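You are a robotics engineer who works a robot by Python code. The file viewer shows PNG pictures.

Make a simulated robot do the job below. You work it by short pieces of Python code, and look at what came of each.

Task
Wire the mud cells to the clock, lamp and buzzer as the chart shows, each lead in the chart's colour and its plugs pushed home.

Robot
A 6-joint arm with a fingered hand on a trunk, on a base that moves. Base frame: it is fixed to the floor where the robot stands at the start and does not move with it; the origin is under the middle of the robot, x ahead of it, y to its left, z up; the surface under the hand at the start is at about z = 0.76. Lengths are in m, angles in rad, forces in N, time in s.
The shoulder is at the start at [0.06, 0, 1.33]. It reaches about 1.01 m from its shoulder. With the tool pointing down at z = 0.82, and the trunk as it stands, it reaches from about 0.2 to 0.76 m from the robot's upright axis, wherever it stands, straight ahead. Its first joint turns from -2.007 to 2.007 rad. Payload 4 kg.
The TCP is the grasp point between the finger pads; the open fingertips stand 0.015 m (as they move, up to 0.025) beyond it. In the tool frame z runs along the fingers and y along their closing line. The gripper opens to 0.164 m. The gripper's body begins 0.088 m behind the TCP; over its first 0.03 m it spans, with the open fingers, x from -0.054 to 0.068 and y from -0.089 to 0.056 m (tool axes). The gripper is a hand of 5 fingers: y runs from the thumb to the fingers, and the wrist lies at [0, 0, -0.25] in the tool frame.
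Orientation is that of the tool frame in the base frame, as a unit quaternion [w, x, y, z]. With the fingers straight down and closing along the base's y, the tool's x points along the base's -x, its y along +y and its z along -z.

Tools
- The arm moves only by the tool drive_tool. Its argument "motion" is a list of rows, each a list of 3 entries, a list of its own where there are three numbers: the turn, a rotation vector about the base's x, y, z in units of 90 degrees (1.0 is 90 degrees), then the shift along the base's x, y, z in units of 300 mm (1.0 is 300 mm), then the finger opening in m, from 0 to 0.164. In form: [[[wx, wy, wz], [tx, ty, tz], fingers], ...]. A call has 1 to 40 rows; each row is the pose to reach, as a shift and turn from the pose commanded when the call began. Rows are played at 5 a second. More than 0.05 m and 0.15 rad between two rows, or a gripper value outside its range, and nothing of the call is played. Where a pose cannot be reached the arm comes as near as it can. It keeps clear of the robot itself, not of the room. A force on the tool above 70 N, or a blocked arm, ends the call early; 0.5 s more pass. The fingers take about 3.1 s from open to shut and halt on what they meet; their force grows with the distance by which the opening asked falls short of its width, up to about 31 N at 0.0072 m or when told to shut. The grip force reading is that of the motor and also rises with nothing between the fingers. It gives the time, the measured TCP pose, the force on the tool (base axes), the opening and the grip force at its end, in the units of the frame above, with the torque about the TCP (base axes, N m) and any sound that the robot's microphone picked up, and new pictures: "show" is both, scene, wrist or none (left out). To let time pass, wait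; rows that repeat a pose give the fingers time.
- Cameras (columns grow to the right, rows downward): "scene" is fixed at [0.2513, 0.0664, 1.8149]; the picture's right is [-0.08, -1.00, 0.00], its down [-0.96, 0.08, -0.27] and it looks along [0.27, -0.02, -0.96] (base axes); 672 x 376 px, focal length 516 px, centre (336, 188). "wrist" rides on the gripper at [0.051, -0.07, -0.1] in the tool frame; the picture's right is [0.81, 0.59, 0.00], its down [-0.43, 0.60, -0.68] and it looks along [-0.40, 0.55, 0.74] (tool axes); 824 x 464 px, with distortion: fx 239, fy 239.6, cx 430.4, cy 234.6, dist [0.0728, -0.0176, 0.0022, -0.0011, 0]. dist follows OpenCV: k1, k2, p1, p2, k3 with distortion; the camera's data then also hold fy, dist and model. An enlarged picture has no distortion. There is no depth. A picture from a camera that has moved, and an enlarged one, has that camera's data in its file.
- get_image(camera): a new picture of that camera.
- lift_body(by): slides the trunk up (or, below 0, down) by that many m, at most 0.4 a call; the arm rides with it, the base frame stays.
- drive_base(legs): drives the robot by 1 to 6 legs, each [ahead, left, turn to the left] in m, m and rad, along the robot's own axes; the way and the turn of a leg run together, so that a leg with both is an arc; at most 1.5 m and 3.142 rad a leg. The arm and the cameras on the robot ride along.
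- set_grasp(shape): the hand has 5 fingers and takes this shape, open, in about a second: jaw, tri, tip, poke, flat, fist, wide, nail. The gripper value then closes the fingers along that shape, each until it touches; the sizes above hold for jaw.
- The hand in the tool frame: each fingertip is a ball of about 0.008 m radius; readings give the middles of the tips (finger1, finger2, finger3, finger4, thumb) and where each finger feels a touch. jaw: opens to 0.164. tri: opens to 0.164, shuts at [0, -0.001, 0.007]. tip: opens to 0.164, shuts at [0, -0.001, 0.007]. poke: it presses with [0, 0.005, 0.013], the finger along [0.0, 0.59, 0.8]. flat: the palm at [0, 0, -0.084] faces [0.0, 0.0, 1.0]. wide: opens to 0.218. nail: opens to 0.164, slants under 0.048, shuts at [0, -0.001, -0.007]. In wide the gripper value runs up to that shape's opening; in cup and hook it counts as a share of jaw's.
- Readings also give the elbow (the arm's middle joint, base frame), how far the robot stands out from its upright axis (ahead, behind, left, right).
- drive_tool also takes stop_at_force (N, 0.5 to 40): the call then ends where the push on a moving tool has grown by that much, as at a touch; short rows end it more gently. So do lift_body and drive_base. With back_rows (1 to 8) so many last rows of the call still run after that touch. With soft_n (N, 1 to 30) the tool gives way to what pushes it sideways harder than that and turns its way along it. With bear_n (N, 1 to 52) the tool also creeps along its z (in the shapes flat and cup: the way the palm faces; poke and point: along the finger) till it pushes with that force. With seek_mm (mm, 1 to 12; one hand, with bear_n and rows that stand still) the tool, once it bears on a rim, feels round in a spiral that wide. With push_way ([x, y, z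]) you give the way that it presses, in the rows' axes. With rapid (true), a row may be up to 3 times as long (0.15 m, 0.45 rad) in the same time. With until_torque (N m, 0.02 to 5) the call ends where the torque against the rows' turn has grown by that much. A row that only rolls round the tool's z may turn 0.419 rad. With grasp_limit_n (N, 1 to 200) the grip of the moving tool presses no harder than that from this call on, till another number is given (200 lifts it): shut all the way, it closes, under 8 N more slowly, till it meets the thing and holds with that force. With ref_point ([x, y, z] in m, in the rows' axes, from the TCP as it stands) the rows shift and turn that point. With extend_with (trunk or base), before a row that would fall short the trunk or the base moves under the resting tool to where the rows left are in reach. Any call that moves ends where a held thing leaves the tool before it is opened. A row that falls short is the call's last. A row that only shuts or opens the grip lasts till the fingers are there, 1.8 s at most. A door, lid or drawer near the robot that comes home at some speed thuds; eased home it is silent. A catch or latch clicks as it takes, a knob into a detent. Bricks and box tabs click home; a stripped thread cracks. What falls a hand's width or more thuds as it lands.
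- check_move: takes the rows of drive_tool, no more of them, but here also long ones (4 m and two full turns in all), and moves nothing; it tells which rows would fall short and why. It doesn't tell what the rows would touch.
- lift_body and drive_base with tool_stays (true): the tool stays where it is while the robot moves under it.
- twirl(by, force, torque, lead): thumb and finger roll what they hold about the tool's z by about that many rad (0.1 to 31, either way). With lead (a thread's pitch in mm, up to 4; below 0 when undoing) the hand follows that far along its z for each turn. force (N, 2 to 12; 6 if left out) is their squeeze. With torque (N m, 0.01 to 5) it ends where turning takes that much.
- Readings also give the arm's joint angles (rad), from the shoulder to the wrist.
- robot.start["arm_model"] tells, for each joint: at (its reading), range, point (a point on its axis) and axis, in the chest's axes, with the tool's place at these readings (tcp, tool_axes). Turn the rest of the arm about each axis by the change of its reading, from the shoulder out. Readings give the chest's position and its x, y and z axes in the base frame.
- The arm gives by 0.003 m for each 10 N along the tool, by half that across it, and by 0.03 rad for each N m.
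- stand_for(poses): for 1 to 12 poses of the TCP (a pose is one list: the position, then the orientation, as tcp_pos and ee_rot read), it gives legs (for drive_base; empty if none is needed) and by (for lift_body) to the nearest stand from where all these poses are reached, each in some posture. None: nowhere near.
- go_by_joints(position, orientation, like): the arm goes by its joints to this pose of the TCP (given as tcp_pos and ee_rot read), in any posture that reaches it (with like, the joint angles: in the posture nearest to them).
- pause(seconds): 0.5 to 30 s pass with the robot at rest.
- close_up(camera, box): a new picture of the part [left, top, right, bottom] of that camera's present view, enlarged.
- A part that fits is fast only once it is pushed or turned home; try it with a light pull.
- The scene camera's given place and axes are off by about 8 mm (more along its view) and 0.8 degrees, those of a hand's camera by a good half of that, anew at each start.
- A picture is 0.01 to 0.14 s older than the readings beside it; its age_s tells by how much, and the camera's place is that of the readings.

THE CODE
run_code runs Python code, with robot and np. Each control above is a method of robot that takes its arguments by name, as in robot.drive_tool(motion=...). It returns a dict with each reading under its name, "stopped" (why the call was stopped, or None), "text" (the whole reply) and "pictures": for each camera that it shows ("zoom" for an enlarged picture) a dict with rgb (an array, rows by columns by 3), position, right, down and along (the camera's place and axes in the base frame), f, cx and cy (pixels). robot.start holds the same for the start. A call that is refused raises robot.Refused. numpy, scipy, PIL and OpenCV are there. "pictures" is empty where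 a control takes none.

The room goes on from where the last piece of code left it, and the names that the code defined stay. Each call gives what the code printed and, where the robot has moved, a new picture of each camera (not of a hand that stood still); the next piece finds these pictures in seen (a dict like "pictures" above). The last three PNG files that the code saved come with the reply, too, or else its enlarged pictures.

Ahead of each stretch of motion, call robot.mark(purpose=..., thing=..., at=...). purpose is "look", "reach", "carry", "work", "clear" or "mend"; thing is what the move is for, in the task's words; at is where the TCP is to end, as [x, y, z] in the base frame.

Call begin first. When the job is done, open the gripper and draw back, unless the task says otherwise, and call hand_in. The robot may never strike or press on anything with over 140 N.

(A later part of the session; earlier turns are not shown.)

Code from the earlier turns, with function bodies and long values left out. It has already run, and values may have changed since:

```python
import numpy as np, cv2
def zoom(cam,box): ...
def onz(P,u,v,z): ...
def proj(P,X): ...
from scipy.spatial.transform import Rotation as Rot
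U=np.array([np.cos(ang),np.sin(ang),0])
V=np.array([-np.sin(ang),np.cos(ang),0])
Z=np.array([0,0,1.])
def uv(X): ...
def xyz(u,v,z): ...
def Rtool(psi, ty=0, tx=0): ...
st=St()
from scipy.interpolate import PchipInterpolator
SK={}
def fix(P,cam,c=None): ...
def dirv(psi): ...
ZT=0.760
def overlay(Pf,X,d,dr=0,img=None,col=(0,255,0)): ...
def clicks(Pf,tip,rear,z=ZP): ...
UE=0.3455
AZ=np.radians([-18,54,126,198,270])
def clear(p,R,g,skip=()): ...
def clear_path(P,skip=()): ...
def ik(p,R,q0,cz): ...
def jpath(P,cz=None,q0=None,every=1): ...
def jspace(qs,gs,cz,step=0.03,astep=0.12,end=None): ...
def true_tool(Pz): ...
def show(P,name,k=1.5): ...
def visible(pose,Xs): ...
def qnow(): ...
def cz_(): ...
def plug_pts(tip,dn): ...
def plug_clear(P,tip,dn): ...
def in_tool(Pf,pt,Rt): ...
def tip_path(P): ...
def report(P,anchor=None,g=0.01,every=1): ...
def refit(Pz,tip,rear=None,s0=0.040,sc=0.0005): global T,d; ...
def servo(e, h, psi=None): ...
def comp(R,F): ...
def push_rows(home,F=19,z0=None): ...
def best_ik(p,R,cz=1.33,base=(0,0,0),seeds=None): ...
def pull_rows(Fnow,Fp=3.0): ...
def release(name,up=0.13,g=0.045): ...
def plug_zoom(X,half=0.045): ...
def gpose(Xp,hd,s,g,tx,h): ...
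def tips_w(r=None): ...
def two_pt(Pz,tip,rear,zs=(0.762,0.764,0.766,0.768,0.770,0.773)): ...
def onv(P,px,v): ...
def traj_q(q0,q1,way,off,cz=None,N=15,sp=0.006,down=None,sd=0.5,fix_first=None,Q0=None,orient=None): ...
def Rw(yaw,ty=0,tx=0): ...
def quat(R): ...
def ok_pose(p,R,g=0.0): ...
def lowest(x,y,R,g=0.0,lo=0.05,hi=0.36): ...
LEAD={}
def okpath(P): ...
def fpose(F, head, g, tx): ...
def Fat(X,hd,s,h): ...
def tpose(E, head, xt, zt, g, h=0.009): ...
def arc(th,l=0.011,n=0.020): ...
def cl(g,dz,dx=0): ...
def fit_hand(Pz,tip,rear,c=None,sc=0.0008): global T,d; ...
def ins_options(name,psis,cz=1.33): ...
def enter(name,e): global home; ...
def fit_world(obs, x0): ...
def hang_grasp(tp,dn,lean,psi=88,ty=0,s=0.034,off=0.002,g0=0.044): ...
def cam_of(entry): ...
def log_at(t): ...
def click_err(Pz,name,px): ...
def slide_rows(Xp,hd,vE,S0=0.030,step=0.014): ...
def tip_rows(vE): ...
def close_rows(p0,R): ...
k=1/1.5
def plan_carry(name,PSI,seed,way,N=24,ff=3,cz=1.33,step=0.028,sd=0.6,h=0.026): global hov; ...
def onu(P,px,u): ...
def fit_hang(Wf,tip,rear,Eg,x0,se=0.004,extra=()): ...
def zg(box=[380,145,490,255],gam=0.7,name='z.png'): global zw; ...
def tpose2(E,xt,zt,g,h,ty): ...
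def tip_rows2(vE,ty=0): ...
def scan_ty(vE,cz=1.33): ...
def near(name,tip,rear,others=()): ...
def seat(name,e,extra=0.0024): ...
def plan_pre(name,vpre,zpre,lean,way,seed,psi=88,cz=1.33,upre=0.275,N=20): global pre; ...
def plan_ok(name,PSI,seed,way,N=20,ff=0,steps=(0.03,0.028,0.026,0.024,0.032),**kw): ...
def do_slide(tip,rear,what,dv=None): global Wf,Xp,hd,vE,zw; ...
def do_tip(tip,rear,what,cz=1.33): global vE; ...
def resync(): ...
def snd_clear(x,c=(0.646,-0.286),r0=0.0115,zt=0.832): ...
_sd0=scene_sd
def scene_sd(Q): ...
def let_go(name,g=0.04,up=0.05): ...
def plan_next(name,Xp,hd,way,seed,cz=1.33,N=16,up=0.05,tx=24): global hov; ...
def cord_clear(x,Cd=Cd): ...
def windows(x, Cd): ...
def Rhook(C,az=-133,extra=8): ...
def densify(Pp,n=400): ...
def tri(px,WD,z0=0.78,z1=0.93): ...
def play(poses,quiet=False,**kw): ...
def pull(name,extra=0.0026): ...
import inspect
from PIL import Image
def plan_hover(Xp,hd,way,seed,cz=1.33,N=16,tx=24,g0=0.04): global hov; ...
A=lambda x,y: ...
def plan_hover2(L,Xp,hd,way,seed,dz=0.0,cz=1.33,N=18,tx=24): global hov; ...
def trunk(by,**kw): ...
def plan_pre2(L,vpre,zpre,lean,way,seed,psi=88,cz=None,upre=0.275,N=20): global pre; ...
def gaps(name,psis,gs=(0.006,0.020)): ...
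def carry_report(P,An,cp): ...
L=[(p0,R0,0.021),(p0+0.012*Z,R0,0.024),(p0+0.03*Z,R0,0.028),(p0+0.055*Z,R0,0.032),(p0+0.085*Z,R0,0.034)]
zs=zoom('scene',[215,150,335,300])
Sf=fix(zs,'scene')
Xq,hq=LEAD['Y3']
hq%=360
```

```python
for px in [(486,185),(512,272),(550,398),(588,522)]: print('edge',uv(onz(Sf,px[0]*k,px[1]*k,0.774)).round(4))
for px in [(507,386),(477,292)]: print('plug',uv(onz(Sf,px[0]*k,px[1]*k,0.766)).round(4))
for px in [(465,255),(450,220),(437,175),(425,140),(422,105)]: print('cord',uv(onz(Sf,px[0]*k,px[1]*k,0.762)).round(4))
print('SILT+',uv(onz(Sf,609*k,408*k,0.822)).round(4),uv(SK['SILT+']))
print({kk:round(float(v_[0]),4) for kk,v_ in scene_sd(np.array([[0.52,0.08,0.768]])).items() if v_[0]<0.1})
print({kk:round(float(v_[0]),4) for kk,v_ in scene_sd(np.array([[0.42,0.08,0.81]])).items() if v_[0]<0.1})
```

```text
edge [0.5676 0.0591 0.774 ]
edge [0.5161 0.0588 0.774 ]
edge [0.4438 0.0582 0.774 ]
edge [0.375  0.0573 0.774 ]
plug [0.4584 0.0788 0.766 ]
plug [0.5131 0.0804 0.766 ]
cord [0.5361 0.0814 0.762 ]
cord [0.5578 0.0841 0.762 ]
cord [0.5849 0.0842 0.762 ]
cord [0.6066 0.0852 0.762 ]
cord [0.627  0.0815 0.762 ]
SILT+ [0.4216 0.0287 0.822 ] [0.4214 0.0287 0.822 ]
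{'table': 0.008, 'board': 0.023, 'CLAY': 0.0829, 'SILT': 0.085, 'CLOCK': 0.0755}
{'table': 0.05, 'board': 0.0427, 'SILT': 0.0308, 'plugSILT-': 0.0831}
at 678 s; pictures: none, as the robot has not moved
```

```python
def slide_diag(Xp,hd,h0=158,vE=0.155,s0=0.066,dv=0.002,tx=28,S0=0.031):
    F0=Fat(Xp,hd,s0,0.0092)+dv*V;f0=uv(F0)
    low=[fpose(np.r_[F0[:2],ZT+h],h0,g,t) for h,g,t in ((0.023,0.028,tx),(0.015,0.025,tx),(0.0105,0.024,tx),(0.0092,0.020,tx))]
    u1=UE+0.052-S0
    W=np.array([[f0[0],f0[1]],[f0[0]-0.018,f0[1]+0.007],[f0[0]-0.050,f0[1]+0.030],[f0[0]-0.085,vE-0.019],[u1+0.035,vE-0.003],[u1,vE]])
    Hh=np.array([h0,h0-6,h0-12,154,172,180.]);Tx=np.array([tx,tx,tx-1,25,25,25.])
    s=np.r_[0,np.cumsum(np.linalg.norm(np.diff(W,axis=0),axis=1))];f=PchipInterpolator(s,np.c_[W,Hh,Tx]);n=int(np.ceil(s[-1]/0.014))
    return low+[fpose(xyz(y[0],y[1],ZT+0.0092),y[2],0.020,y[3]) for y in f(np.linspace(0,s[-1],n+1)[1:])]
Xq=xyz(0.4584,0.0790,0.766);hq=181.2
for h0 in (165,158,152):
    P=slide_diag(Xq,hq,h0=h0)
    print(h0,[ (round(clear(*x,skip=('table',))[0]*1e3,1),clear(*x,skip=('table',))[1][0],clear(*x,skip=('table',))[2]) for x in P]);print('   plug',plug_clear(P[:6],Xq,dirv(hq)))
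P=slide_diag(Xq,hq,h0=158);PP=P+tip_rows2(0.155,0);PP+=close_rows(PP[-1][0],PP[-1][1])
for cz in (1.15,1.13):
    q=ik(PP[0][0],PP[0][1],np.array([-0.4,0.9,0,1.6,0.2,0.9,0.3]),cz)[0];jpath(PP,cz=cz,q0=q,every=4)
```

```text
165 [(6.2, 'b', 'f3.0'), (1.0, 'b', 'f3.0'), (-2.1, 'b', 'f3.0'), (-2.6, 'b', 'f3.0'), (-0.1, 'b', 'f3.1'), (3.5, 'b', 'f3.1'), (8.3, 'b', 'f3.1'), (13.5, 'b', 'f3.1'), (18.8, 'b', 'f3.1'), (24.5, 'b', 'f3.2'), (30.3, 'b', 'f3.2'), (36.1, 'b', 'f3.2'), (44.4, 'b', 'f3.2'), (48.6, 'S', 'f4.2'), (52.5, 'S', 'f4.2'), (57.3, 'S', 'f4.2'), (61.5, 'b', 'f4.1')]
   plug [0.0094, 0.0027, 0.0001, -0.0015, -0.0077, -0.0104]
158 [(6.3, 'b', 'f3.0'), (0.7, 'b', 'f3.0'), (-2.6, 'b', 'f3.0'), (-3.4, 'b', 'f3.0'), (-0.9, 'b', 'f3.1'), (2.6, 'b', 'f3.1'), (7.3, 'b', 'f3.1'), (12.3, 'b', 'f3.1'), (17.4, 'b', 'f3.1'), (23.4, 'b', 'f3.2'), (29.9, 'b', 'f3.2'), (36.6, 'b', 'f3.2'), (44.1, 'S', 'f4.2'), (48.5, 'S', 'f4.2'), (52.5, 'S', 'f4.2'), (57.3, 'S', 'f4.2'), (61.5, 'b', 'f4.1')]
   plug [0.0088, 0.0022, -0.0006, -0.002, -0.0081, -0.0101]
152 [(6.4, 'b', 'f3.0'), (0.5, 'b', 'f3.0'), (-2.9, 'b', 'f3.0'), (-3.8, 'b', 'f3.0'), (-1.3, 'b', 'f3.1'), (2.1, 'b', 'f3.1'), (6.6, 'b', 'f3.1'), (11.6, 'b', 'f3.1'), (16.5, 'b', 'f3.1'), (22.6, 'b', 'f3.2'), (29.7, 'b', 'f3.2'), (36.8, 'b', 'f3.2'), (43.9, 'S', 'f4.2'), (48.5, 'S', 'f4.2'), (52.5, 'S', 'f4.2'), (57.3, 'S', 'f4.2'), (61.5, 'b', 'f4.1')]
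   plug [0.0082, 0.0017, -0.0012, -0.0026, -0.0088, -0.0099]
0 [-0.33  0.93  1.61  0.26  1.05  0.31] dq 0.00 e 0.0000 margin 0.36 elbow [0.36 0.02 1.33] wrist [0.62 0.04 1.02]
4 [-0.32  0.94  1.65  0.3   0.99  0.34] dq 0.07 e 0.0000 margin 0.42 elbow [0.36 0.02 1.33] wrist [0.61 0.04 1.  ]
8 [-0.38  0.85  1.85  0.41  0.84  0.4 ] dq 0.04 e 0.0000 margin 0.57 elbow [0.35 0.03 1.35] wrist [0.55 0.06 1.01]
12 [-0.51  0.81  1.94  0.33  0.79  0.3 ] dq 0.04 e 0.0000 margin 0.62 elbow [0.33 0.07 1.37] wrist [0.51 0.12 1.01]
16 [-0.62  0.76  2.05  0.24  0.75  0.18] dq 0.04 e 0.0000 margin 0.51 elbow [0.31 0.09 1.38] wrist [0.46 0.16 1.01]
20 [-0.68  0.65  2.24  0.21  0.43  0.26] dq 0.08 e 0.0000 margin 0.33 elbow [0.28 0.09 1.41] wrist [0.4  0.16 1.02]
24 [-0.76  0.6   2.38  0.02  0.16  0.51] dq 0.00 e 0.0000 margin 0.18 elbow [0.26 0.1  1.42] wrist [0.35 0.16 1.03]
27 [-0.76  0.59  2.39  0.02  0.16  0.52] dq 0.01 e 0.0000 margin 0.17 elbow [0.25 0.1  1.42] wrist [0.34 0.16 1.03]
max dq 0.13 max e 0.0001 min margin 0.17
0 [-0.33  0.89  1.63  0.25  1.08  0.31] dq 0.00 e 0.0000 margin 0.34 elbow [0.35 0.02 1.32] wrist [0.62 0.04 1.02]
4 [-0.32  0.9   1.67  0.3   1.02  0.35] dq 0.07 e 0.0000 margin 0.40 elbow [0.36 0.01 1.32] wrist [0.61 0.04 1.  ]
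8 [-0.38  0.8   1.87  0.4   0.87  0.41] dq 0.04 e 0.0000 margin 0.54 elbow [0.34 0.03 1.35] wrist [0.55 0.06 1.01]
12 [-0.51  0.76  1.96  0.32  0.82  0.31] dq 0.04 e 0.0000 margin 0.59 elbow [0.32 0.06 1.36] wrist [0.51 0.12 1.01]
16 [-0.62  0.71  2.07  0.24  0.78  0.19] dq 0.04 e 0.0000 margin 0.49 elbow [0.3  0.09 1.37] wrist [0.46 0.16 1.01]
20 [-0.68  0.6   2.26  0.19  0.47  0.28] dq 0.08 e 0.0000 margin 0.31 elbow [0.26 0.09 1.4 ] wrist [0.4  0.16 1.02]
24 [-0.76  0.54  2.4   0.01  0.21  0.52] dq 0.00 e 0.0000 margin 0.16 elbow [0.24 0.09 1.41] wrist [0.35 0.16 1.03]
27 [-0.76  0.52  2.41  0.01  0.21  0.52] dq 0.01 e 0.0000 margin 0.15 elbow [0.24 0.09 1.42] wrist [0.34 0.16 1.03]
max dq 0.13 max e 0.0001 min margin 0.15
at 678 s; pictures: none, as the robot has not moved
```

```python
def fpose2(F,head,g,tx,ty):
    # F: fork midpoint in plan; its z is the height of the lower of fingers 2 and 3
    R=Rtool(head-90,ty,tx);r_=g/2+0.008
    return F+Z*abs(R[2,0])*0.588*r_-R@np.array([0,0.809*r_,0.0065]),R,g
def tipsz(x):
    r_=x[2]/2+0.008;return np.array([uv(x[0]+x[1]@np.array([r_*np.cos(a),r_*np.sin(a),0.0065])) for a in AZ])
for h0,tx,ty in [(165,24,0),(165,24,6),(165,24,10),(170,24,10),(175,24,10),(180,24,10),(170,24,14),(165,22,8)]:
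    F=Fat(Xq,hq,0.068,0.0092)+0.002*V;x=fpose2(F,h0,0.021,tx,ty)
    print(h0,tx,ty,clear(*x,skip=('table',)),'plug',plug_clear([x],Xq,dirv(hq)),'heights',((tipsz(x)[:,2]-ZT)*1e3).round(1),'v',(tipsz(x)[:,1]*1e3).round(1))
```

```text
165 24 0 (-0.0018, 'board', 'f3.0') plug [-0.0015] heights [17.6  9.2  9.2 17.6 22.8] v [104.3  92.9  71.9  70.3  90.3]
165 24 6 (0.0008, 'board', 'f3.0') plug [-0.0005] heights [16.9  9.2 11.5 20.5 23.9] v [105.1  92.9  72.   71.3  91.7]
165 24 10 (0.0024, 'board', 'f3.0') plug [0.0003] heights [16.3  9.2 13.  22.4 24.5] v [105.5  92.8  72.1  72.   92.6]
170 24 10 (0.0029, 'board', 'f3.0') plug [0.0005] heights [16.3  9.2 13.  22.4 24.5] v [104.2  93.   71.9  70.1  90.1]
175 24 10 (0.0034, 'board', 'f3.0') plug [0.0007] heights [16.3  9.2 13.  22.4 24.5] v [102.8  93.1  71.8  68.3  87.4]
180 24 10 (0.0034, 'board', 'f4.0') plug [0.0009] heights [16.3  9.2 13.  22.4 24.5] v [101.2  93.1  71.7  66.6  84.8]
170 24 14 (0.0042, 'board', 'f3.0') plug [0.0014] heights [15.7  9.2 14.5 24.3 25. ] v [104.5  92.8  72.   70.9  91. ]
165 22 8 (0.002, 'board', 'f3.0') plug [-0.0001] heights [15.9  9.2 12.2 20.8 23.1] v [105.3  92.8  72.   71.6  92.1]
at 678 s; pictures: none, as the robot has not moved
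```

```python
def slide_diag(Xp,hd,h0=168,vE=0.16,s0=0.066,dv=0.002,tx=24,ty=9,S0=0.031):
    F0=Fat(Xp,hd,s0,0.0092)+dv*V;f0=uv(F0)
    low=[fpose2(np.r_[F0[:2],ZT+h],h0,g,tx,ty) for h,g in ((0.021,0.027),(0.014,0.0245),(0.0100,0.024),(0.0092,0.020))]
    u1=UE+0.052-S0
    W=np.array([[f0[0],f0[1]],[f0[0]-0.016,f0[1]+0.006],[f0[0]-0.048,f0[1]+0.030],[f0[0]-0.085,vE-0.020],[u1+0.035,vE-0.003],[u1,vE]])
    Hh=np.array([h0,160,148,154,172,180.]);Tx=np.array([tx,25,25,25,25,25.]);Ty=np.array([ty,ty*0.55,0,0,0,0])
    s=np.r_[0,np.cumsum(np.linalg.norm(np.diff(W,axis=0),axis=1))];f=PchipInterpolator(s,np.c_[W,Hh,Tx,Ty]);n=int(np.ceil(s[-1]/0.014))
    return low+[fpose2(xyz(y[0],y[1],ZT+0.0092),y[2],0.020,y[3],y[4]) for y in f(np.linspace(0,s[-1],n+1)[1:])]
Xp,hd=Xq,hq
S=slide_diag(Xp,hd);print([(round(clear(*x,skip=('table',))[0]*1e3,1),clear(*x,skip=('table',))[2]) for x in S],plug_clear(S[:5],Xp,dirv(hd)))
def plan_to(L,goal,way,seed,cz=None,N=16,g=None):
    cz=cz_() if cz is None else cz;s0=L[-1] if L else (st.p,st.R,st.g)
    q1=ik(goal[0],goal[1],np.array(seed,float),cz)[0];q0=ik(s0[0],s0[1],qnow(),cz)[0];print('goal q',q1.round(2))
    Q=traj_q(q0,q1,list(way),np.zeros(3),cz=cz,N=N)
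    for step,ast in ((0.04,0.135),(0.038,0.125),(0.036,0.118),(0.034,0.11),(0.032,0.10)):
        keep=st.p.copy();st.p=s0[0].copy()
        try: P=jspace(Q,np.linspace(s0[2],goal[2],len(Q)),cz,step=step,astep=ast,end=goal)
        finally: st.p=keep
        if okpath(L+P): return L+P
    print('NO PATH');return L+P
h=fpose2(Fat(Xp,hd,0.066,0.03)+0.002*V,168,0.030,24,9);DZ=0.185
P=plan_to([],(h[0]+DZ*Z,h[1],h[2]),[xyz(0.513,-0.11,0.995),xyz(0.51,-0.02,1.015)],[-0.35,0.9,0,1.6,0.2,1.05,0.3])
print(len(P));jpath(P,every=3);clear_path(P);print([uv(x[0]).round(3).tolist() for x in P])
print([clear(h[0]+z*Z,h[1],h[2]) for z in np.linspace(0,DZ,8)])
```

```text
[(7.8, 'f3.0'), (4.4, 'f3.0'), (2.2, 'f3.0'), (2.4, 'f3.0'), (3.6, 'f3.0'), (6.4, 'f3.1'), (10.2, 'f3.1'), (14.7, 'f3.1'), (20.0, 'f3.1'), (26.0, 'f3.2'), (32.6, 'f3.2'), (39.6, 'f3.2'), (48.4, 'f3.2'), (53.2, 'f4.2'), (57.1, 'f4.2'), (61.8, 'f4.2'), (65.4, 'f4.1')] [0.01, 0.0045, 0.0016, 0.0, -0.0061]
goal q [-0.43  0.89  0.    1.61  0.04  1.09  0.42]
11
0 [-0.11  0.75  2.01 -0.62  0.41  1.71] dq 0.10 e 0.0000 margin 0.55 elbow [ 0.32 -0.04  1.56] wrist [ 0.51 -0.07  1.2 ]
3 [-0.23  0.68  1.93 -0.36  0.73  1.24] dq 0.14 e 0.0000 margin 0.64 elbow [ 0.31 -0.01  1.58] wrist [ 0.55 -0.01  1.25]
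6 [-0.34  0.74  1.8  -0.16  0.92  0.85] dq 0.13 e 0.0000 margin 0.49 elbow [0.32 0.02 1.56] wrist [0.58 0.05 1.25]
9 [-0.42  0.86  1.64  0.01  1.07  0.48] dq 0.12 e 0.0000 margin 0.35 elbow [0.35 0.04 1.52] wrist [0.61 0.09 1.22]
10 [-0.43  0.89  1.61  0.04  1.09  0.42] dq 0.06 e 0.0000 margin 0.33 elbow [0.35 0.05 1.52] wrist [0.62 0.1  1.22]
max dq 0.17 max e 0.0001 min margin 0.33
min clearance (0.0685, 'plugLOAM+', 'f5.0', 0) of 11 rows
[[0.515, -0.124, 0.954], [0.514, -0.115, 0.987], [0.512, -0.099, 1.001], [0.511, -0.074, 1.009], [0.51, -0.045, 1.013], [0.51, -0.018, 1.015], [0.51, 0.006, 1.014], [0.51, 0.029, 1.01], [0.51, 0.053, 1.004], [0.511, 0.076, 0.995], [0.511, 0.087, 0.99]]
[(0.0143, 'board', 'f3.0'), (0.0329, 'CLOCK', 'f3.2'), (0.0535, 'CLOCK', 'f3.1'), (0.0741, 'CLOCK', 'f3.1'), (0.0844, 'plugCLAY+', 'f3.0'), (0.0972, 'plugCLAY+', 'f3.0'), (0.1139, 'plugCLAY+', 'f3.0'), (0.1335, 'plugCLAY+', 'f3.0')]
at 678 s; pictures: scene, wrist
```

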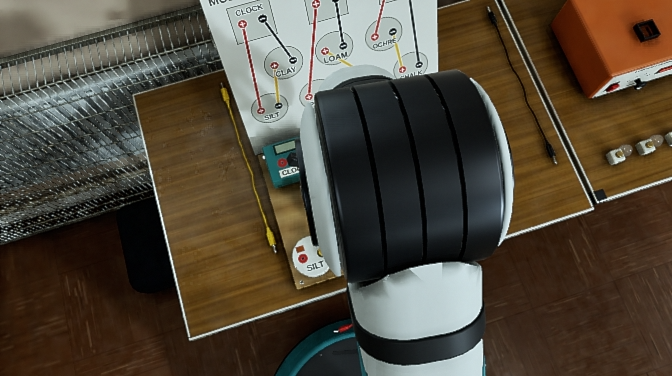

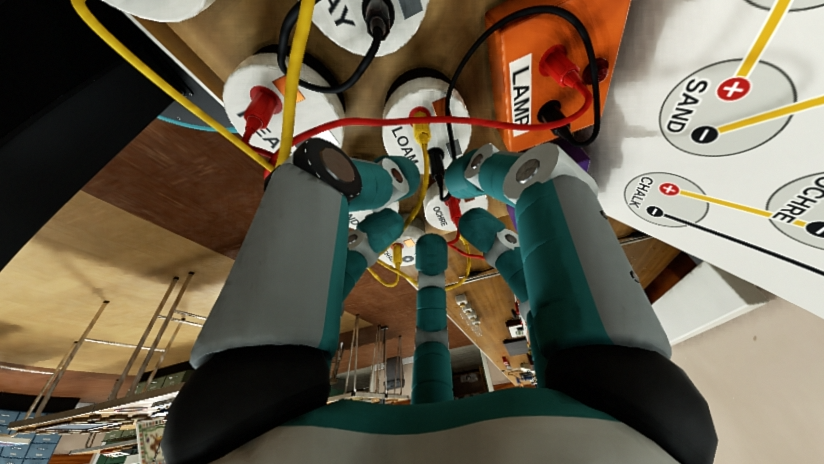

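```python
robot.mark(purpose='reach',thing='yellow lead plug',at=[float(a) for a in h[0]])
r=play(P)
r=trunk(-DZ)
zw=zoom('wrist',[320,110,520,280]);Wf=fix(zw,'wrist');show(overlay(Wf,Xp,dirv(hd)),'o.png',1.5)
```

```text
t 680.9 uvz [0.5096 0.0891 0.9892] err mm [-1.5  1.3 -1.3] deg [-0.15  0.07  0.08] F [0.5, -0.8, 0.2] T [0.02, -0.01, 0.02] gap 0.0291 grip 0.0 stopped None
  q [-0.429, 0.88, 0.0, 1.628, 0.035, 1.075, 0.421] chest [0.0026, 0.0021, 1.3244]
   fingertips: [[0.0223, -0.0071, 0.007], [0.013, 0.0183, 0.0073], [-0.014, 0.019, 0.0067], [-0.0225, -0.007, 0.0068], [0.0002, -0.0228, 0.0069]]
   joints allow a turn about the tool's z of: [2.443, -3.316]
trunk dz -0.1838 None
t 683.8 uvz [0.508  0.0894 0.8048] err mm [-3.2  1.3 -0.7] deg [ 0.01 -0.09  0.06] F [-0.2, -0.1, -0.5] T [0.0, 0.0, 0.0] gap 0.0291 grip 0.1 stopped None
  q [-0.431, 0.883, 0.0, 1.628, 0.037, 1.072, 0.422] chest [0.0012, 0.0013, 1.1406]
   fingertips: [[0.0223, -0.0071, 0.007], [0.013, 0.0183, 0.0073], [-0.014, 0.019, 0.0067], [-0.0225, -0.007, 0.0068], [0.0002, -0.0228, 0.0069]]
at 684 s; pictures: scene, wrist, o.png
```

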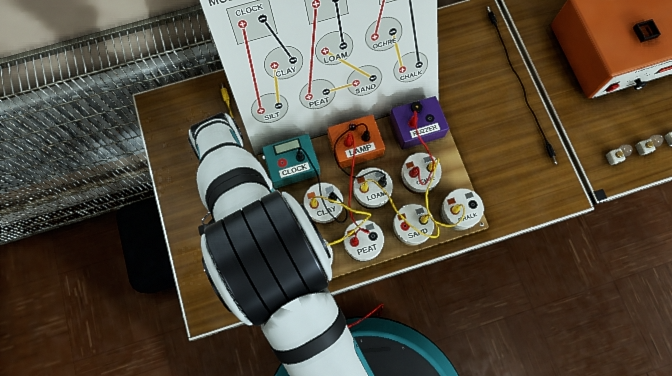

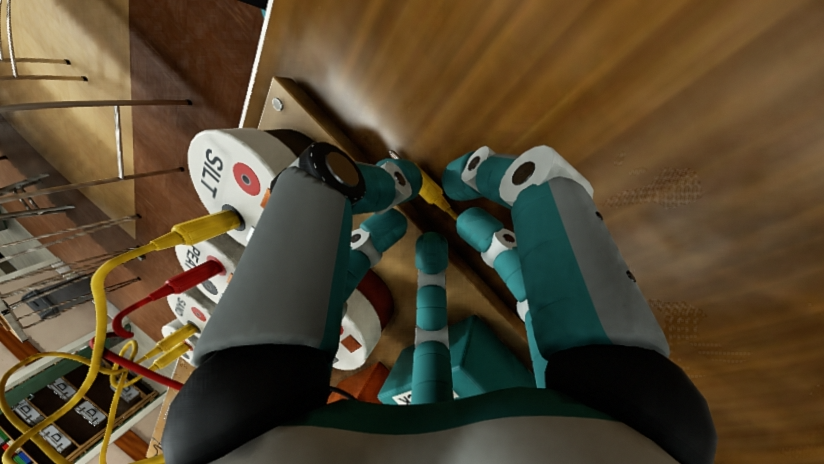

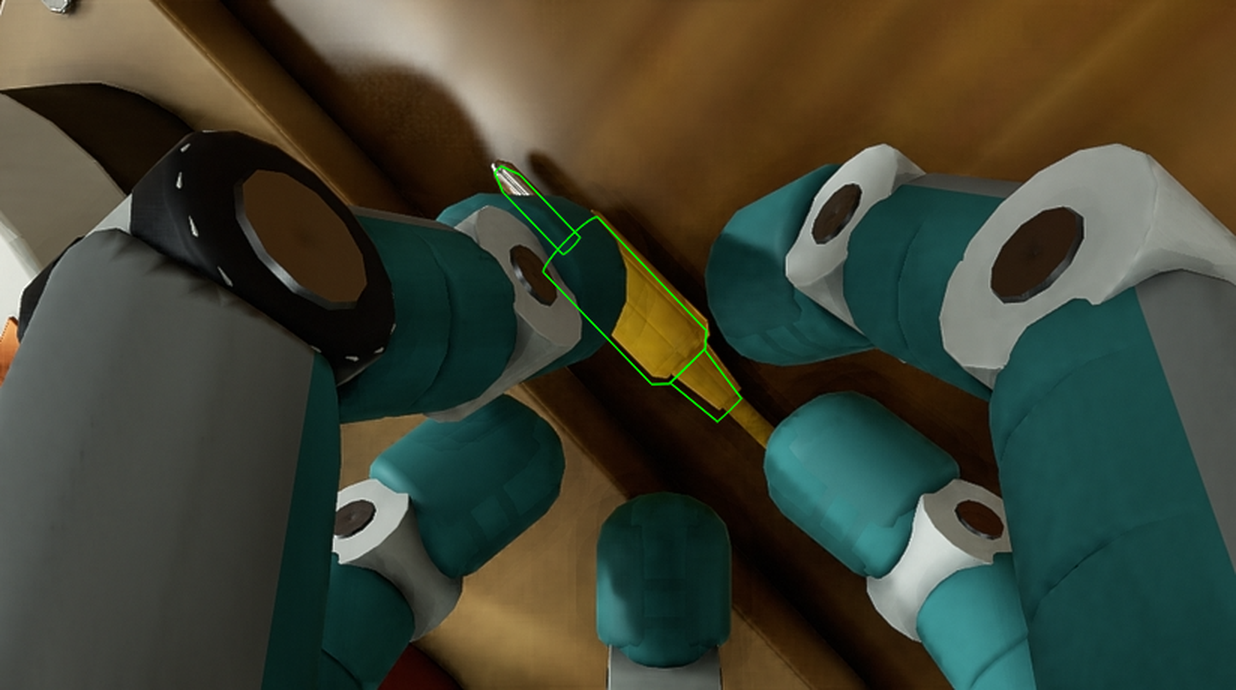

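```python
Xw,hw=clicks(Wf,(495*k,163*k),(731*k,400*k),z=ZT+0.006);hw%=360
for px in [(150,20),(300,168),(600,478),(760,640)]: print('edge',uv(onz(Wf,px[0]*k,px[1]*k,0.774)).round(4))
pt,Rt=true_tool(zw);dlt=st.p-pt;print('cmd - pic',(uv(dlt)*1e3).round(1))
Xp=Xw+0.5*np.r_[dlt[:2],0];hd=hw;vE=0.16
S=slide_diag(Xp,hd,vE=vE);print([round(clear(*x,skip=('table',))[0]*1e3,1) for x in S]);jpath(S,every=0);assert okpath(S)
robot.mark(purpose='work',thing='yellow lead, slide its plug to the table edge',at=[float(a) for a in S[-1][0]])
r=play(S[:9],stop_at_force=10);print(tips_w())
zw=zoom('wrist',[340,110,520,270]);show(zw['rgb'],'o.png',1.5)
```

```text
tip [0.4572 0.0794 0.766 ] heading -177.7 len 0.0552
edge [0.3996 0.0543 0.774 ]
edge [0.4339 0.0557 0.774 ]
edge [0.5069 0.0566 0.774 ]
edge [0.5474 0.0576 0.774 ]
cmd - pic [ 1.6 -1.5  0.4]
[8.6, 5.2, 3.0, 3.2, 4.3, 7.0, 10.8, 15.2, 20.4, 26.1, 32.6, 39.6, 48.5, 53.2, 57.1, 61.9, 65.4]
max dq 0.11 max e 0.0002 min margin 0.34
t 688.0 uvz [0.4566 0.1278 0.7802] err mm [-1.5  1.6 -1. ] deg [-0.24  0.14 -0.36] F [0.5, -1.0, 0.4] T [-0.01, -0.03, -0.05] gap 0.021 grip 0.0 stopped None
  q [-0.4, 0.815, 0.0, 1.878, 0.391, 0.826, 0.408] chest [0.0009, 0.0012, 1.1405]
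   fingertips: [[0.0173, -0.0061, 0.0063], [0.0116, 0.0145, 0.0063], [-0.0114, 0.0142, 0.0059], [-0.0162, -0.0056, 0.0067], [-0.0006, -0.0181, 0.0065]]
   touch: [-, -, [-0.007, 0.016, 0.015], -, -]
   joints allow a turn about the tool's z of: [2.618, -3.316]
[[0.4587 0.1468 0.777 ]
 [0.4715 0.1321 0.7683]
 [0.4593 0.1126 0.7689]
 [0.4413 0.1182 0.7766]
 [0.44   0.1374 0.782 ]]
at 688 s; pictures: scene, wrist, o.png
```

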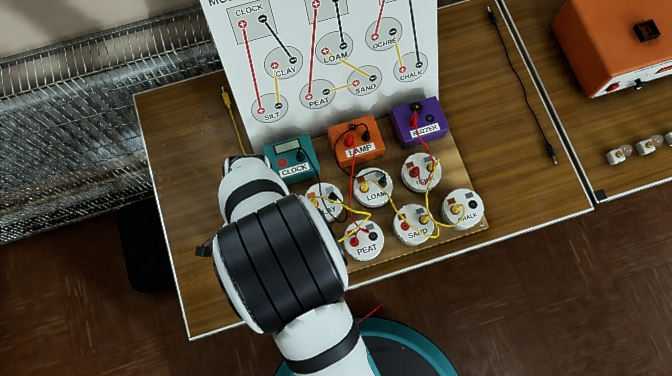

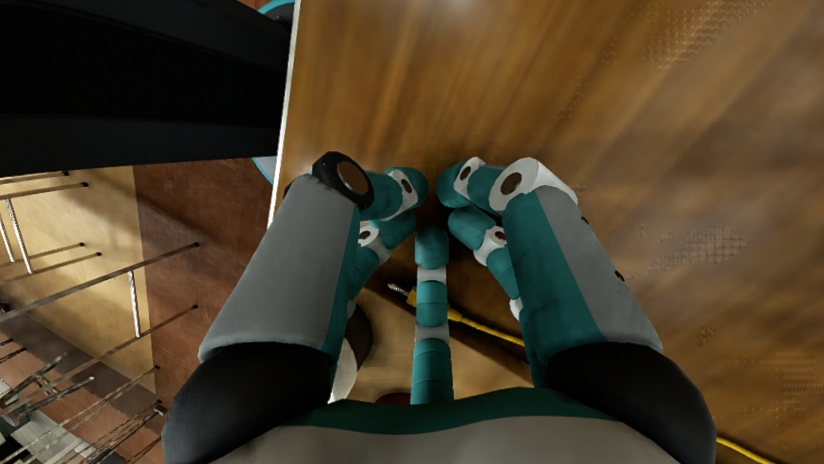

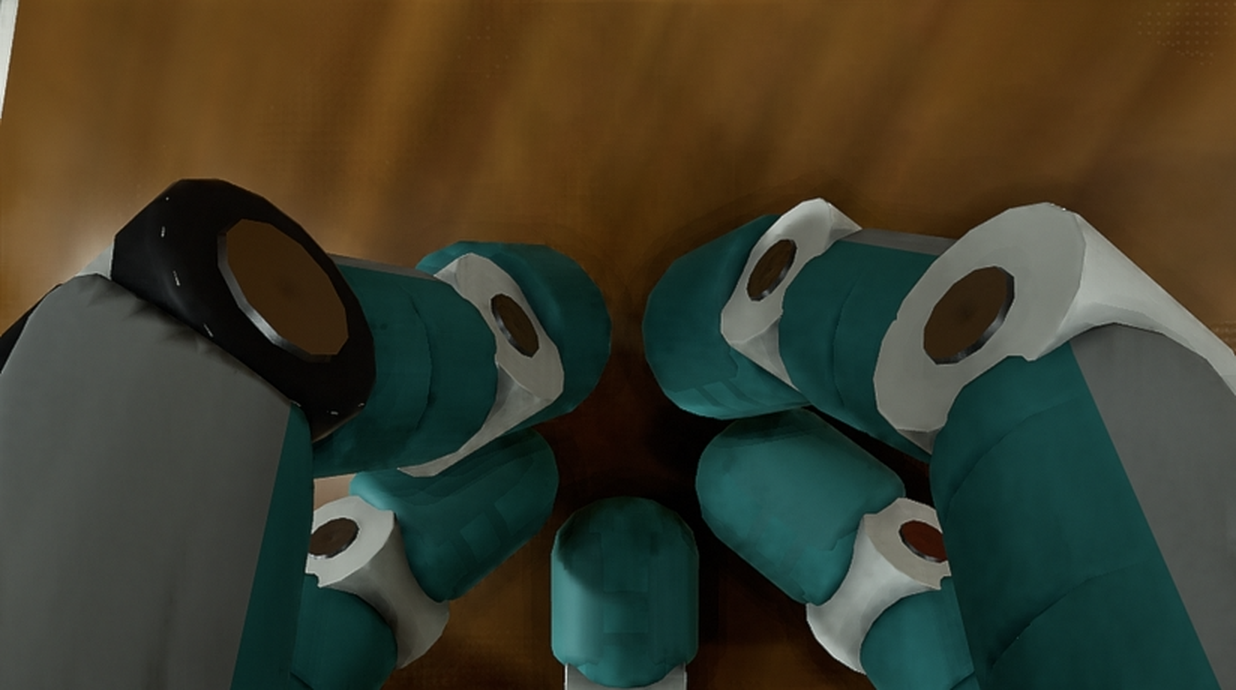

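```python
zw=zoom('wrist',[360,250,560,380]);Wf=fix(zw,'wrist');show(np.clip((zw['rgb']/255.)**0.7*255,0,255).astype(np.uint8),'z.png',1.5)
```

```text
at 688 s; pictures: z.png
```

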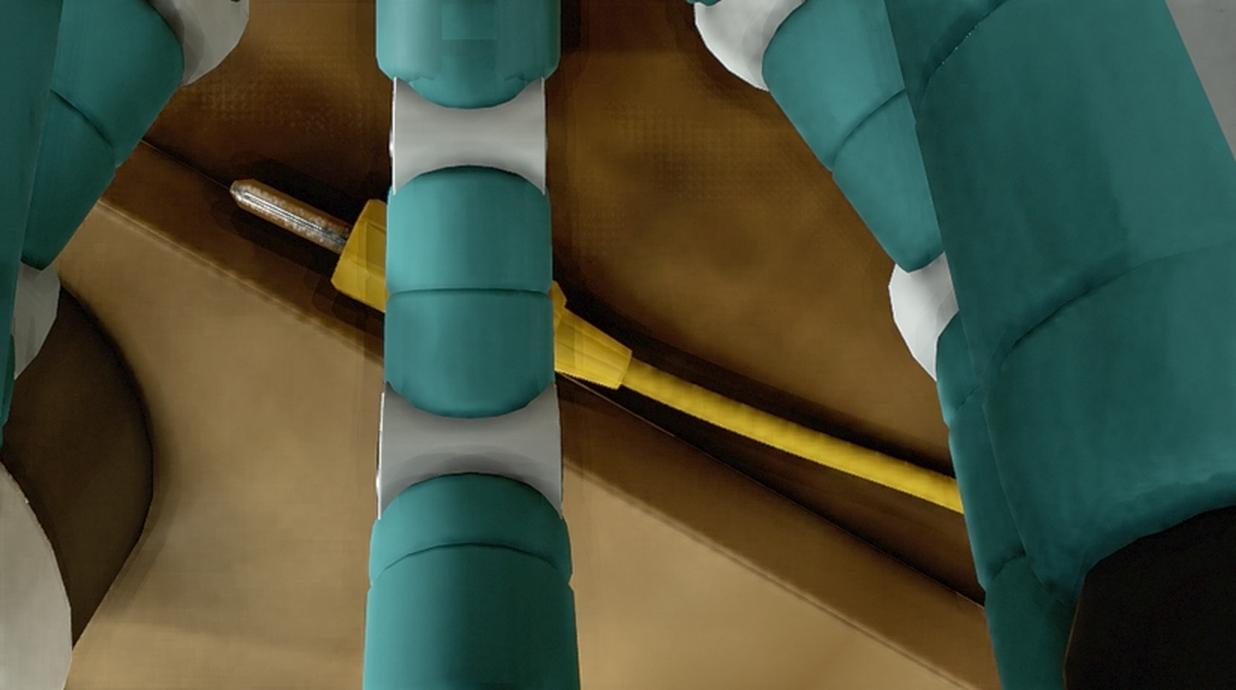

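```python
Xw,hw=clicks(Wf,(231*k,188*k),(625*k,369*k),z=ZT+0.006);print('rear',uv(Xw-0.055*dirv(hw)))
for px in [(700,403),(800,442),(950,490)]: print('cord',uv(onz(Wf,px[0]*k,px[1]*k,0.763)).round(4))
for px in [(150,143),(610,395),(980,605)]: print('board foot',uv(onz(Wf,px[0]*k,px[1]*k,0.760)).round(4))
for px in [(105,203),(375,360),(570,462),(950,675)]: print('board top',uv(onz(Wf,px[0]*k,px[1]*k,0.774)).round(4))
W0=fix(seen['wrist'],'wrist')
for px in [(480,327),(520,341),(720,437),(760,462)]: print('cord',uv(onz(W0,px[0],px[1],0.762)).round(4))
zs=zoom('scene',[190,70,310,180]);Sf=fix(zs,'scene');show(zs['rgb'],'s.png',1.5)
```

```text
tip [0.4454 0.0632 0.766 ] heading -174.4 len 0.0556
rear [0.5002 0.0686 0.766 ]
cord [0.5119 0.0672 0.763 ]
cord [0.5249 0.0695 0.763 ]
cord [0.5431 0.0743 0.763 ]
board foot [0.4318 0.058  0.76  ]
board foot [0.5027 0.0586 0.76  ]
board foot [0.558 0.058 0.76 ]
board top [0.4327 0.058  0.774 ]
board top [0.4723 0.0572 0.774 ]
board top [0.4996 0.0583 0.774 ]
board top [0.5521 0.0583 0.774 ]
cord [0.516 0.067 0.762]
cord [0.5423 0.0735 0.762 ]
cord [0.6636 0.0854 0.762 ]
cord [0.6905 0.0837 0.762 ]
at 688 s; pictures: s.png
```

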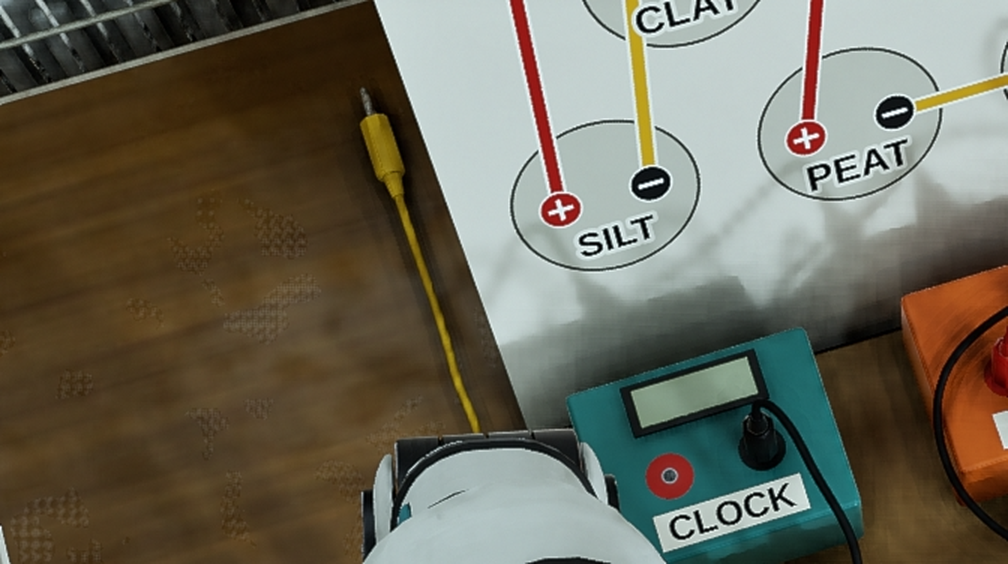

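```python
def pusher(u,v,h,g=0.11,head=-90,tilt=6,fi=2):
    a=AZ[fi];R=Rtool(head+np.degrees(a));ax=np.cross(Z,dirv(head));R=Rot.from_rotvec(ax*np.radians(tilt)).as_matrix()@R
    r_=g/2+0.008;return xyz(u,v,ZT+h)-R@np.array([r_*np.cos(a),r_*np.sin(a),0.0068]),R,g
print(np.degrees(AZ))
x=pusher(0.55,0.068,0.0084);print(tipsz(x).round(4),clear(*x,skip=('table',)))
goal=pusher(0.552,0.069,0.032)
mid=(st.p+0.02*Z+0.012*U+0.004*V,st.R.copy(),0.03)
P=[(st.p+0.010*Z+0.002*U,st.R.copy(),0.022),mid]
n=8
for t in np.linspace(0,1,n+1)[1:]:
    s=t
    P.append((mid[0]*(1-s)+goal[0]*s+0.008*np.sin(np.pi*s)*Z,Rot.from_rotvec(s*Rot.from_matrix(goal[1]@mid[1].T).as_rotvec()).as_matrix()@mid[1],0.03+0.08*t))
print([clear(*x) for x in P]);jpath(P,every=3);print(okpath(P))
```

```text
[-18.  54. 126. 198. 270.]
[[0.587  0.1813 0.7806]
 [0.6099 0.1113 0.7732]
 [0.55   0.068  0.7687]
 [0.4901 0.1113 0.7732]
 [0.513  0.1813 0.7806]] (-0.0004, 'board', 'f3.0')
[(0.0094, 'table', 'f2.0'), (0.018, 'table', 'f2.0'), (0.0207, 'table', 'f2.0'), (0.0232, 'table', 'f3.0'), (0.0252, 'table', 'f3.0'), (0.0263, 'table', 'f3.0'), (0.0263, 'board', 'f3.0'), (0.0217, 'board', 'f3.0'), (0.017, 'board', 'f3.0'), (0.0125, 'board', 'f3.0')]
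0 [-0.4   0.8   1.87  0.38  0.85  0.41] dq 0.02 e 0.0002 margin 0.56 elbow [0.33 0.03 1.36] wrist [0.55 0.07 1.02]
3 [-0.41  0.75  1.86  0.36  0.8   0.55] dq 0.06 e 0.0000 margin 0.61 elbow [0.32 0.04 1.37] wrist [0.56 0.08 1.04]
6 [-0.43  0.72  1.87  0.31  0.67  0.74] dq 0.07 e 0.0000 margin 0.70 elbow [0.31 0.04 1.38] wrist [0.55 0.09 1.06]
9 [-0.46  0.73  1.86  0.2   0.53  1.01] dq 0.10 e 0.0000 margin 0.70 elbow [0.31 0.05 1.38] wrist [0.55 0.1  1.05]
max dq 0.10 max e 0.0002 min margin 0.53
True
at 688 s; pictures: scene, wrist
```

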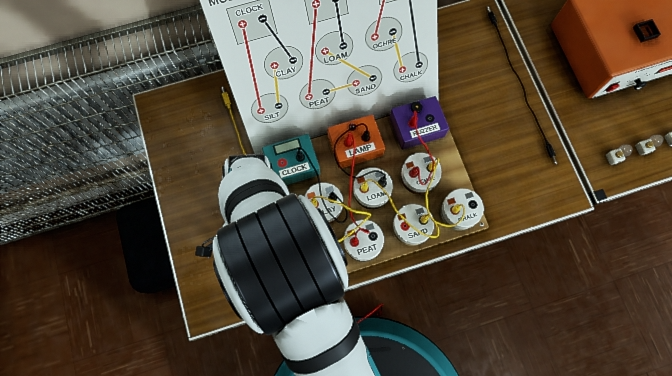

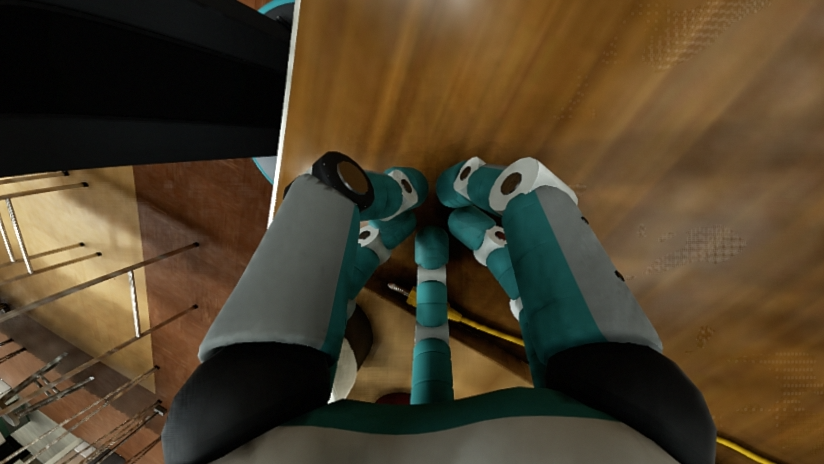

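```python
robot.mark(purpose='mend',thing='yellow lead, ease it away from the board',at=[float(a) for a in P[-1][0]])
r=play(P);print(tips_w())
zw=zoom('wrist',[330,200,560,400]);Wf=fix(zw,'wrist');show(np.clip((zw['rgb']/255.)**0.7*255,0,255).astype(np.uint8),'z.png',1.5)
```

```text
t 690.4 uvz [0.552  0.1327 0.8056] err mm [-0.4  1.7  0.3] deg [-0.25  0.19  0.19] F [-0.6, 0.6, -0.9] T [0.02, -0.01, 0.0] gap 0.0716 grip 0.0 stopped None
  q [-0.463, 0.724, 0.0, 1.873, 0.199, 0.531, 1.005] chest [0.001, 0.0013, 1.1405]
   fingertips: [[0.0415, -0.0146, 0.0069], [0.0258, 0.0347, 0.0071], [-0.0261, 0.0348, 0.0073], [-0.0411, -0.0131, 0.0073], [0.0006, -0.0456, 0.0063]]
   joints allow a turn about the tool's z of: [1.92, -4.014]
[[0.5768 0.1695 0.8023]
 [0.5932 0.1207 0.7971]
 [0.5514 0.0901 0.7939]
 [0.511  0.1198 0.7971]
 [0.5255 0.1703 0.8032]]
at 691 s; pictures: scene, wrist, z.png
```

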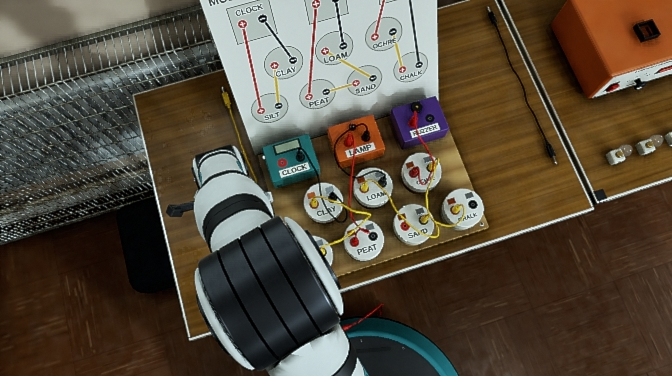

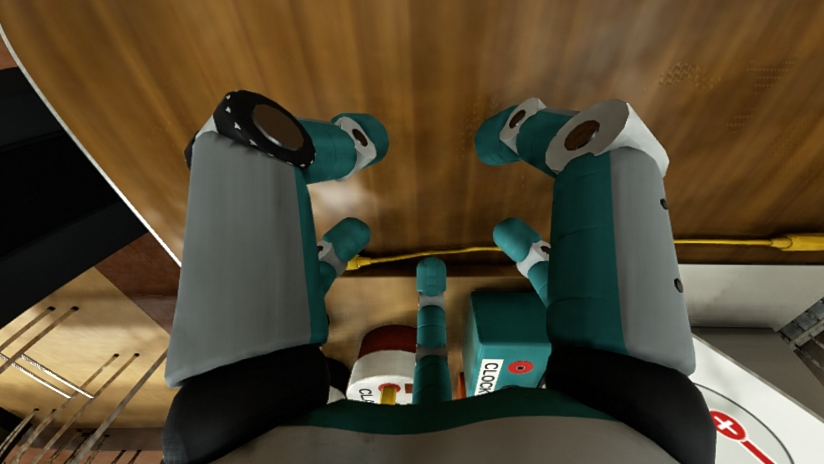

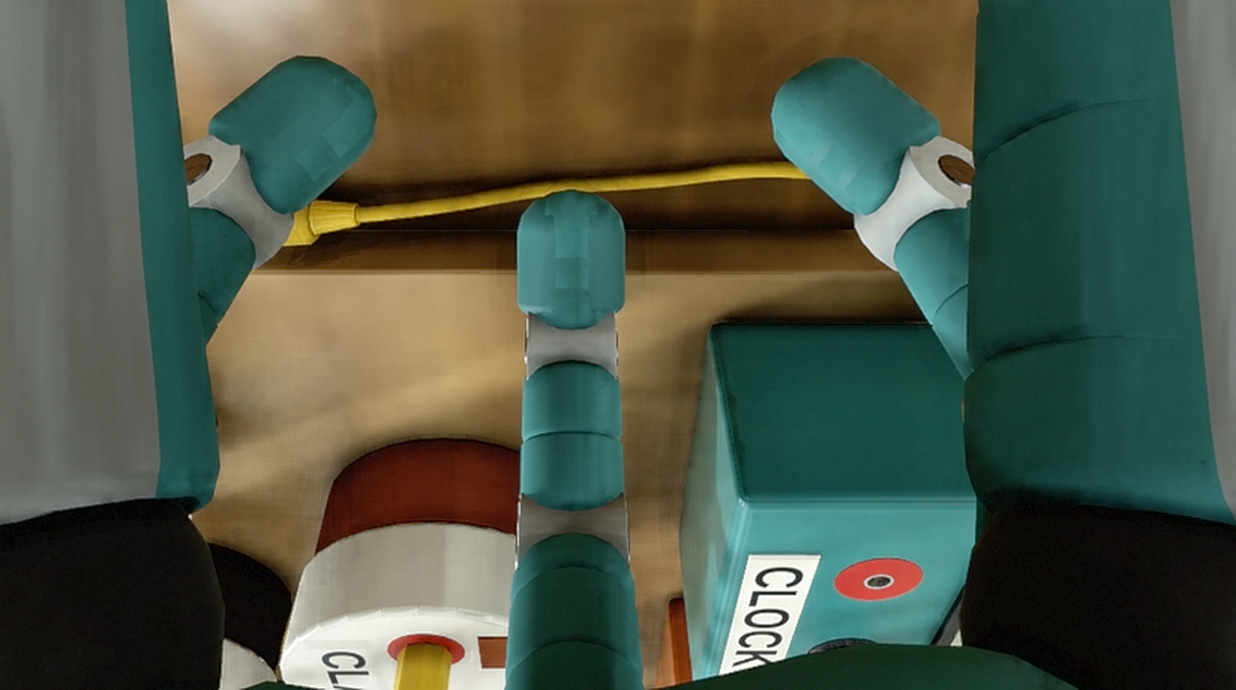

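```python
r=robot.get_image(camera='wrist');print(r['text'][:900])
for px in [(360,214),(430,207),(500,195),(560,186),(640,182),(720,174),(790,172)]: print('cord',uv(onz(Wf,px[0]*k,px[1]*k,0.762)).round(4))
for px in [(380,231),(700,230)]: print('foot',uv(onz(Wf,px[0]*k,px[1]*k,0.760)).round(4))
for px in [(380,273),(700,272)]: print('top',uv(onz(Wf,px[0]*k,px[1]*k,0.774)).round(4))
pt,Rt=true_tool(zw);print('cmd - pic',(uv(st.p-pt)*1e3).round(1))
```

```text
taken
cord [0.5019 0.0655 0.762 ]
cord [0.5189 0.0678 0.762 ]
cord [0.5357 0.0716 0.762 ]
cord [0.5498 0.0745 0.762 ]
cord [0.5684 0.0757 0.762 ]
cord [0.5867 0.0782 0.762 ]
cord [0.6027 0.0789 0.762 ]
foot [0.5054 0.058  0.76  ]
foot [0.5842 0.0586 0.76  ]
top [0.5079 0.0579 0.774 ]
top [0.5824 0.0585 0.774 ]
cmd - pic [ 0.  -1.7  0.7]
at 691 s; pictures: none, as the robot has not moved
```

```python
W1=fix(r['pictures']['wrist'],'wrist');pt,Rt=true_tool(r['pictures']['wrist'])
for g in (0.0716,0.09,0.11):
    r_=g/2+0.008;print(g,[proj(W1,pt+Rt@np.array([r_*np.cos(a),r_*np.sin(a),0.007])).round(0).tolist() for a in AZ])
Image.fromarray(r['pictures']['wrist']['rgb']).save('b.png')
print([ (l.get('time'),l.get('opening') or l.get('gap')) for l in st.log[-2:]], list(st.last.keys()))
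```

```text
0.0716 [[488.0, 152.0], [501.0, 232.0], [431.0, 265.0], [361.0, 233.0], [375.0, 152.0]]
0.09 [[503.0, 135.0], [515.0, 236.0], [431.0, 274.0], [348.0, 236.0], [360.0, 135.0]]
0.11 [[522.0, 115.0], [529.0, 240.0], [431.0, 283.0], [333.0, 240.0], [341.0, 115.0]]
[(None, None), (None, None)] ['stopped', 'text', 'clock', 'tcp_pos', 'ee_rot', 'force', 'torque', 'finger_gap', 'finger_force', 'shape', 'fingertips', 'joint angles', 'elbow', "joints allow a turn about the tool's z of", 'trunk travel left (down, up)', 'robot x, y, heading', 'stands out', 'chest position', 'chest axes', 'pictures']
at 691 s; pictures: b.png
```

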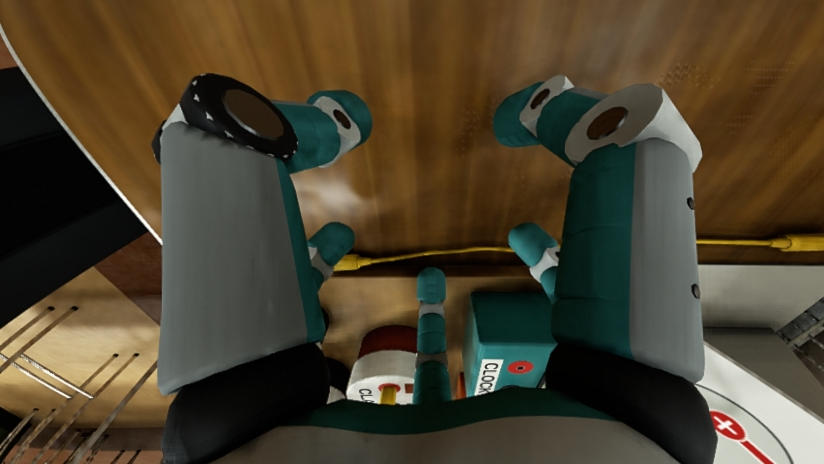

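```python
P=[pusher(0.561,0.0672,0.021),pusher(0.563,0.0668,0.013),pusher(0.563,0.0668,0.0086),pusher(0.557,0.072,0.0084),pusher(0.546,0.081,0.0084),pusher(0.535,0.089,0.0084),pusher(0.526,0.095,0.0084)]
print([clear(*x,skip=('table',)) for x in P]);assert okpath(P)
robot.mark(purpose='mend',thing='yellow lead, ease it away from the board',at=[float(a) for a in P[-1][0]])
r=play(P,stop_at_force=10);print(tips_w())
zw=zoom('wrist',[270,200,560,380]);Wf=fix(zw,'wrist');show(np.clip((zw['rgb']/255.)**0.7*255,0,255).astype(np.uint8),'z.png',1.5)
```

```text
[(0.0033, 'board', 'f3.0'), (-0.0001, 'board', 'f3.0'), (-0.0015, 'board', 'f3.0'), (0.0032, 'board', 'f3.0'), (0.0118, 'board', 'f3.0'), (0.0193, 'board', 'f3.0'), (0.0249, 'board', 'f3.0')]
t 694.2 uvz [0.5255 0.1587 0.7816] err mm [-0.9  1.6 -0.1] deg [-0.62 -0.12  0.39] F [0.7, -0.1, 2.5] T [-0.18, -0.1, 0.03] gap 0.1101 grip 0.0 stopped None
  q [-0.531, 0.75, 0.0, 1.918, 0.211, 0.454, 1.052] chest [0.0007, 0.0014, 1.1405]
   fingertips: [[0.0602, -0.0186, 0.0067], [0.0363, 0.0514, 0.0071], [-0.0372, 0.0497, 0.0052], [-0.0597, -0.0192, 0.0071], [-0.0006, -0.0626, 0.0066]]
   joints allow a turn about the tool's z of: [1.92, -4.014]
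[[0.5629 0.2098 0.7796]
 [0.5852 0.1396 0.7726]
 [0.525  0.0973 0.7706]
 [0.4661 0.1395 0.7727]
 [0.4879 0.2091 0.7798]]
at 694 s; pictures: scene, wrist, z.png
```

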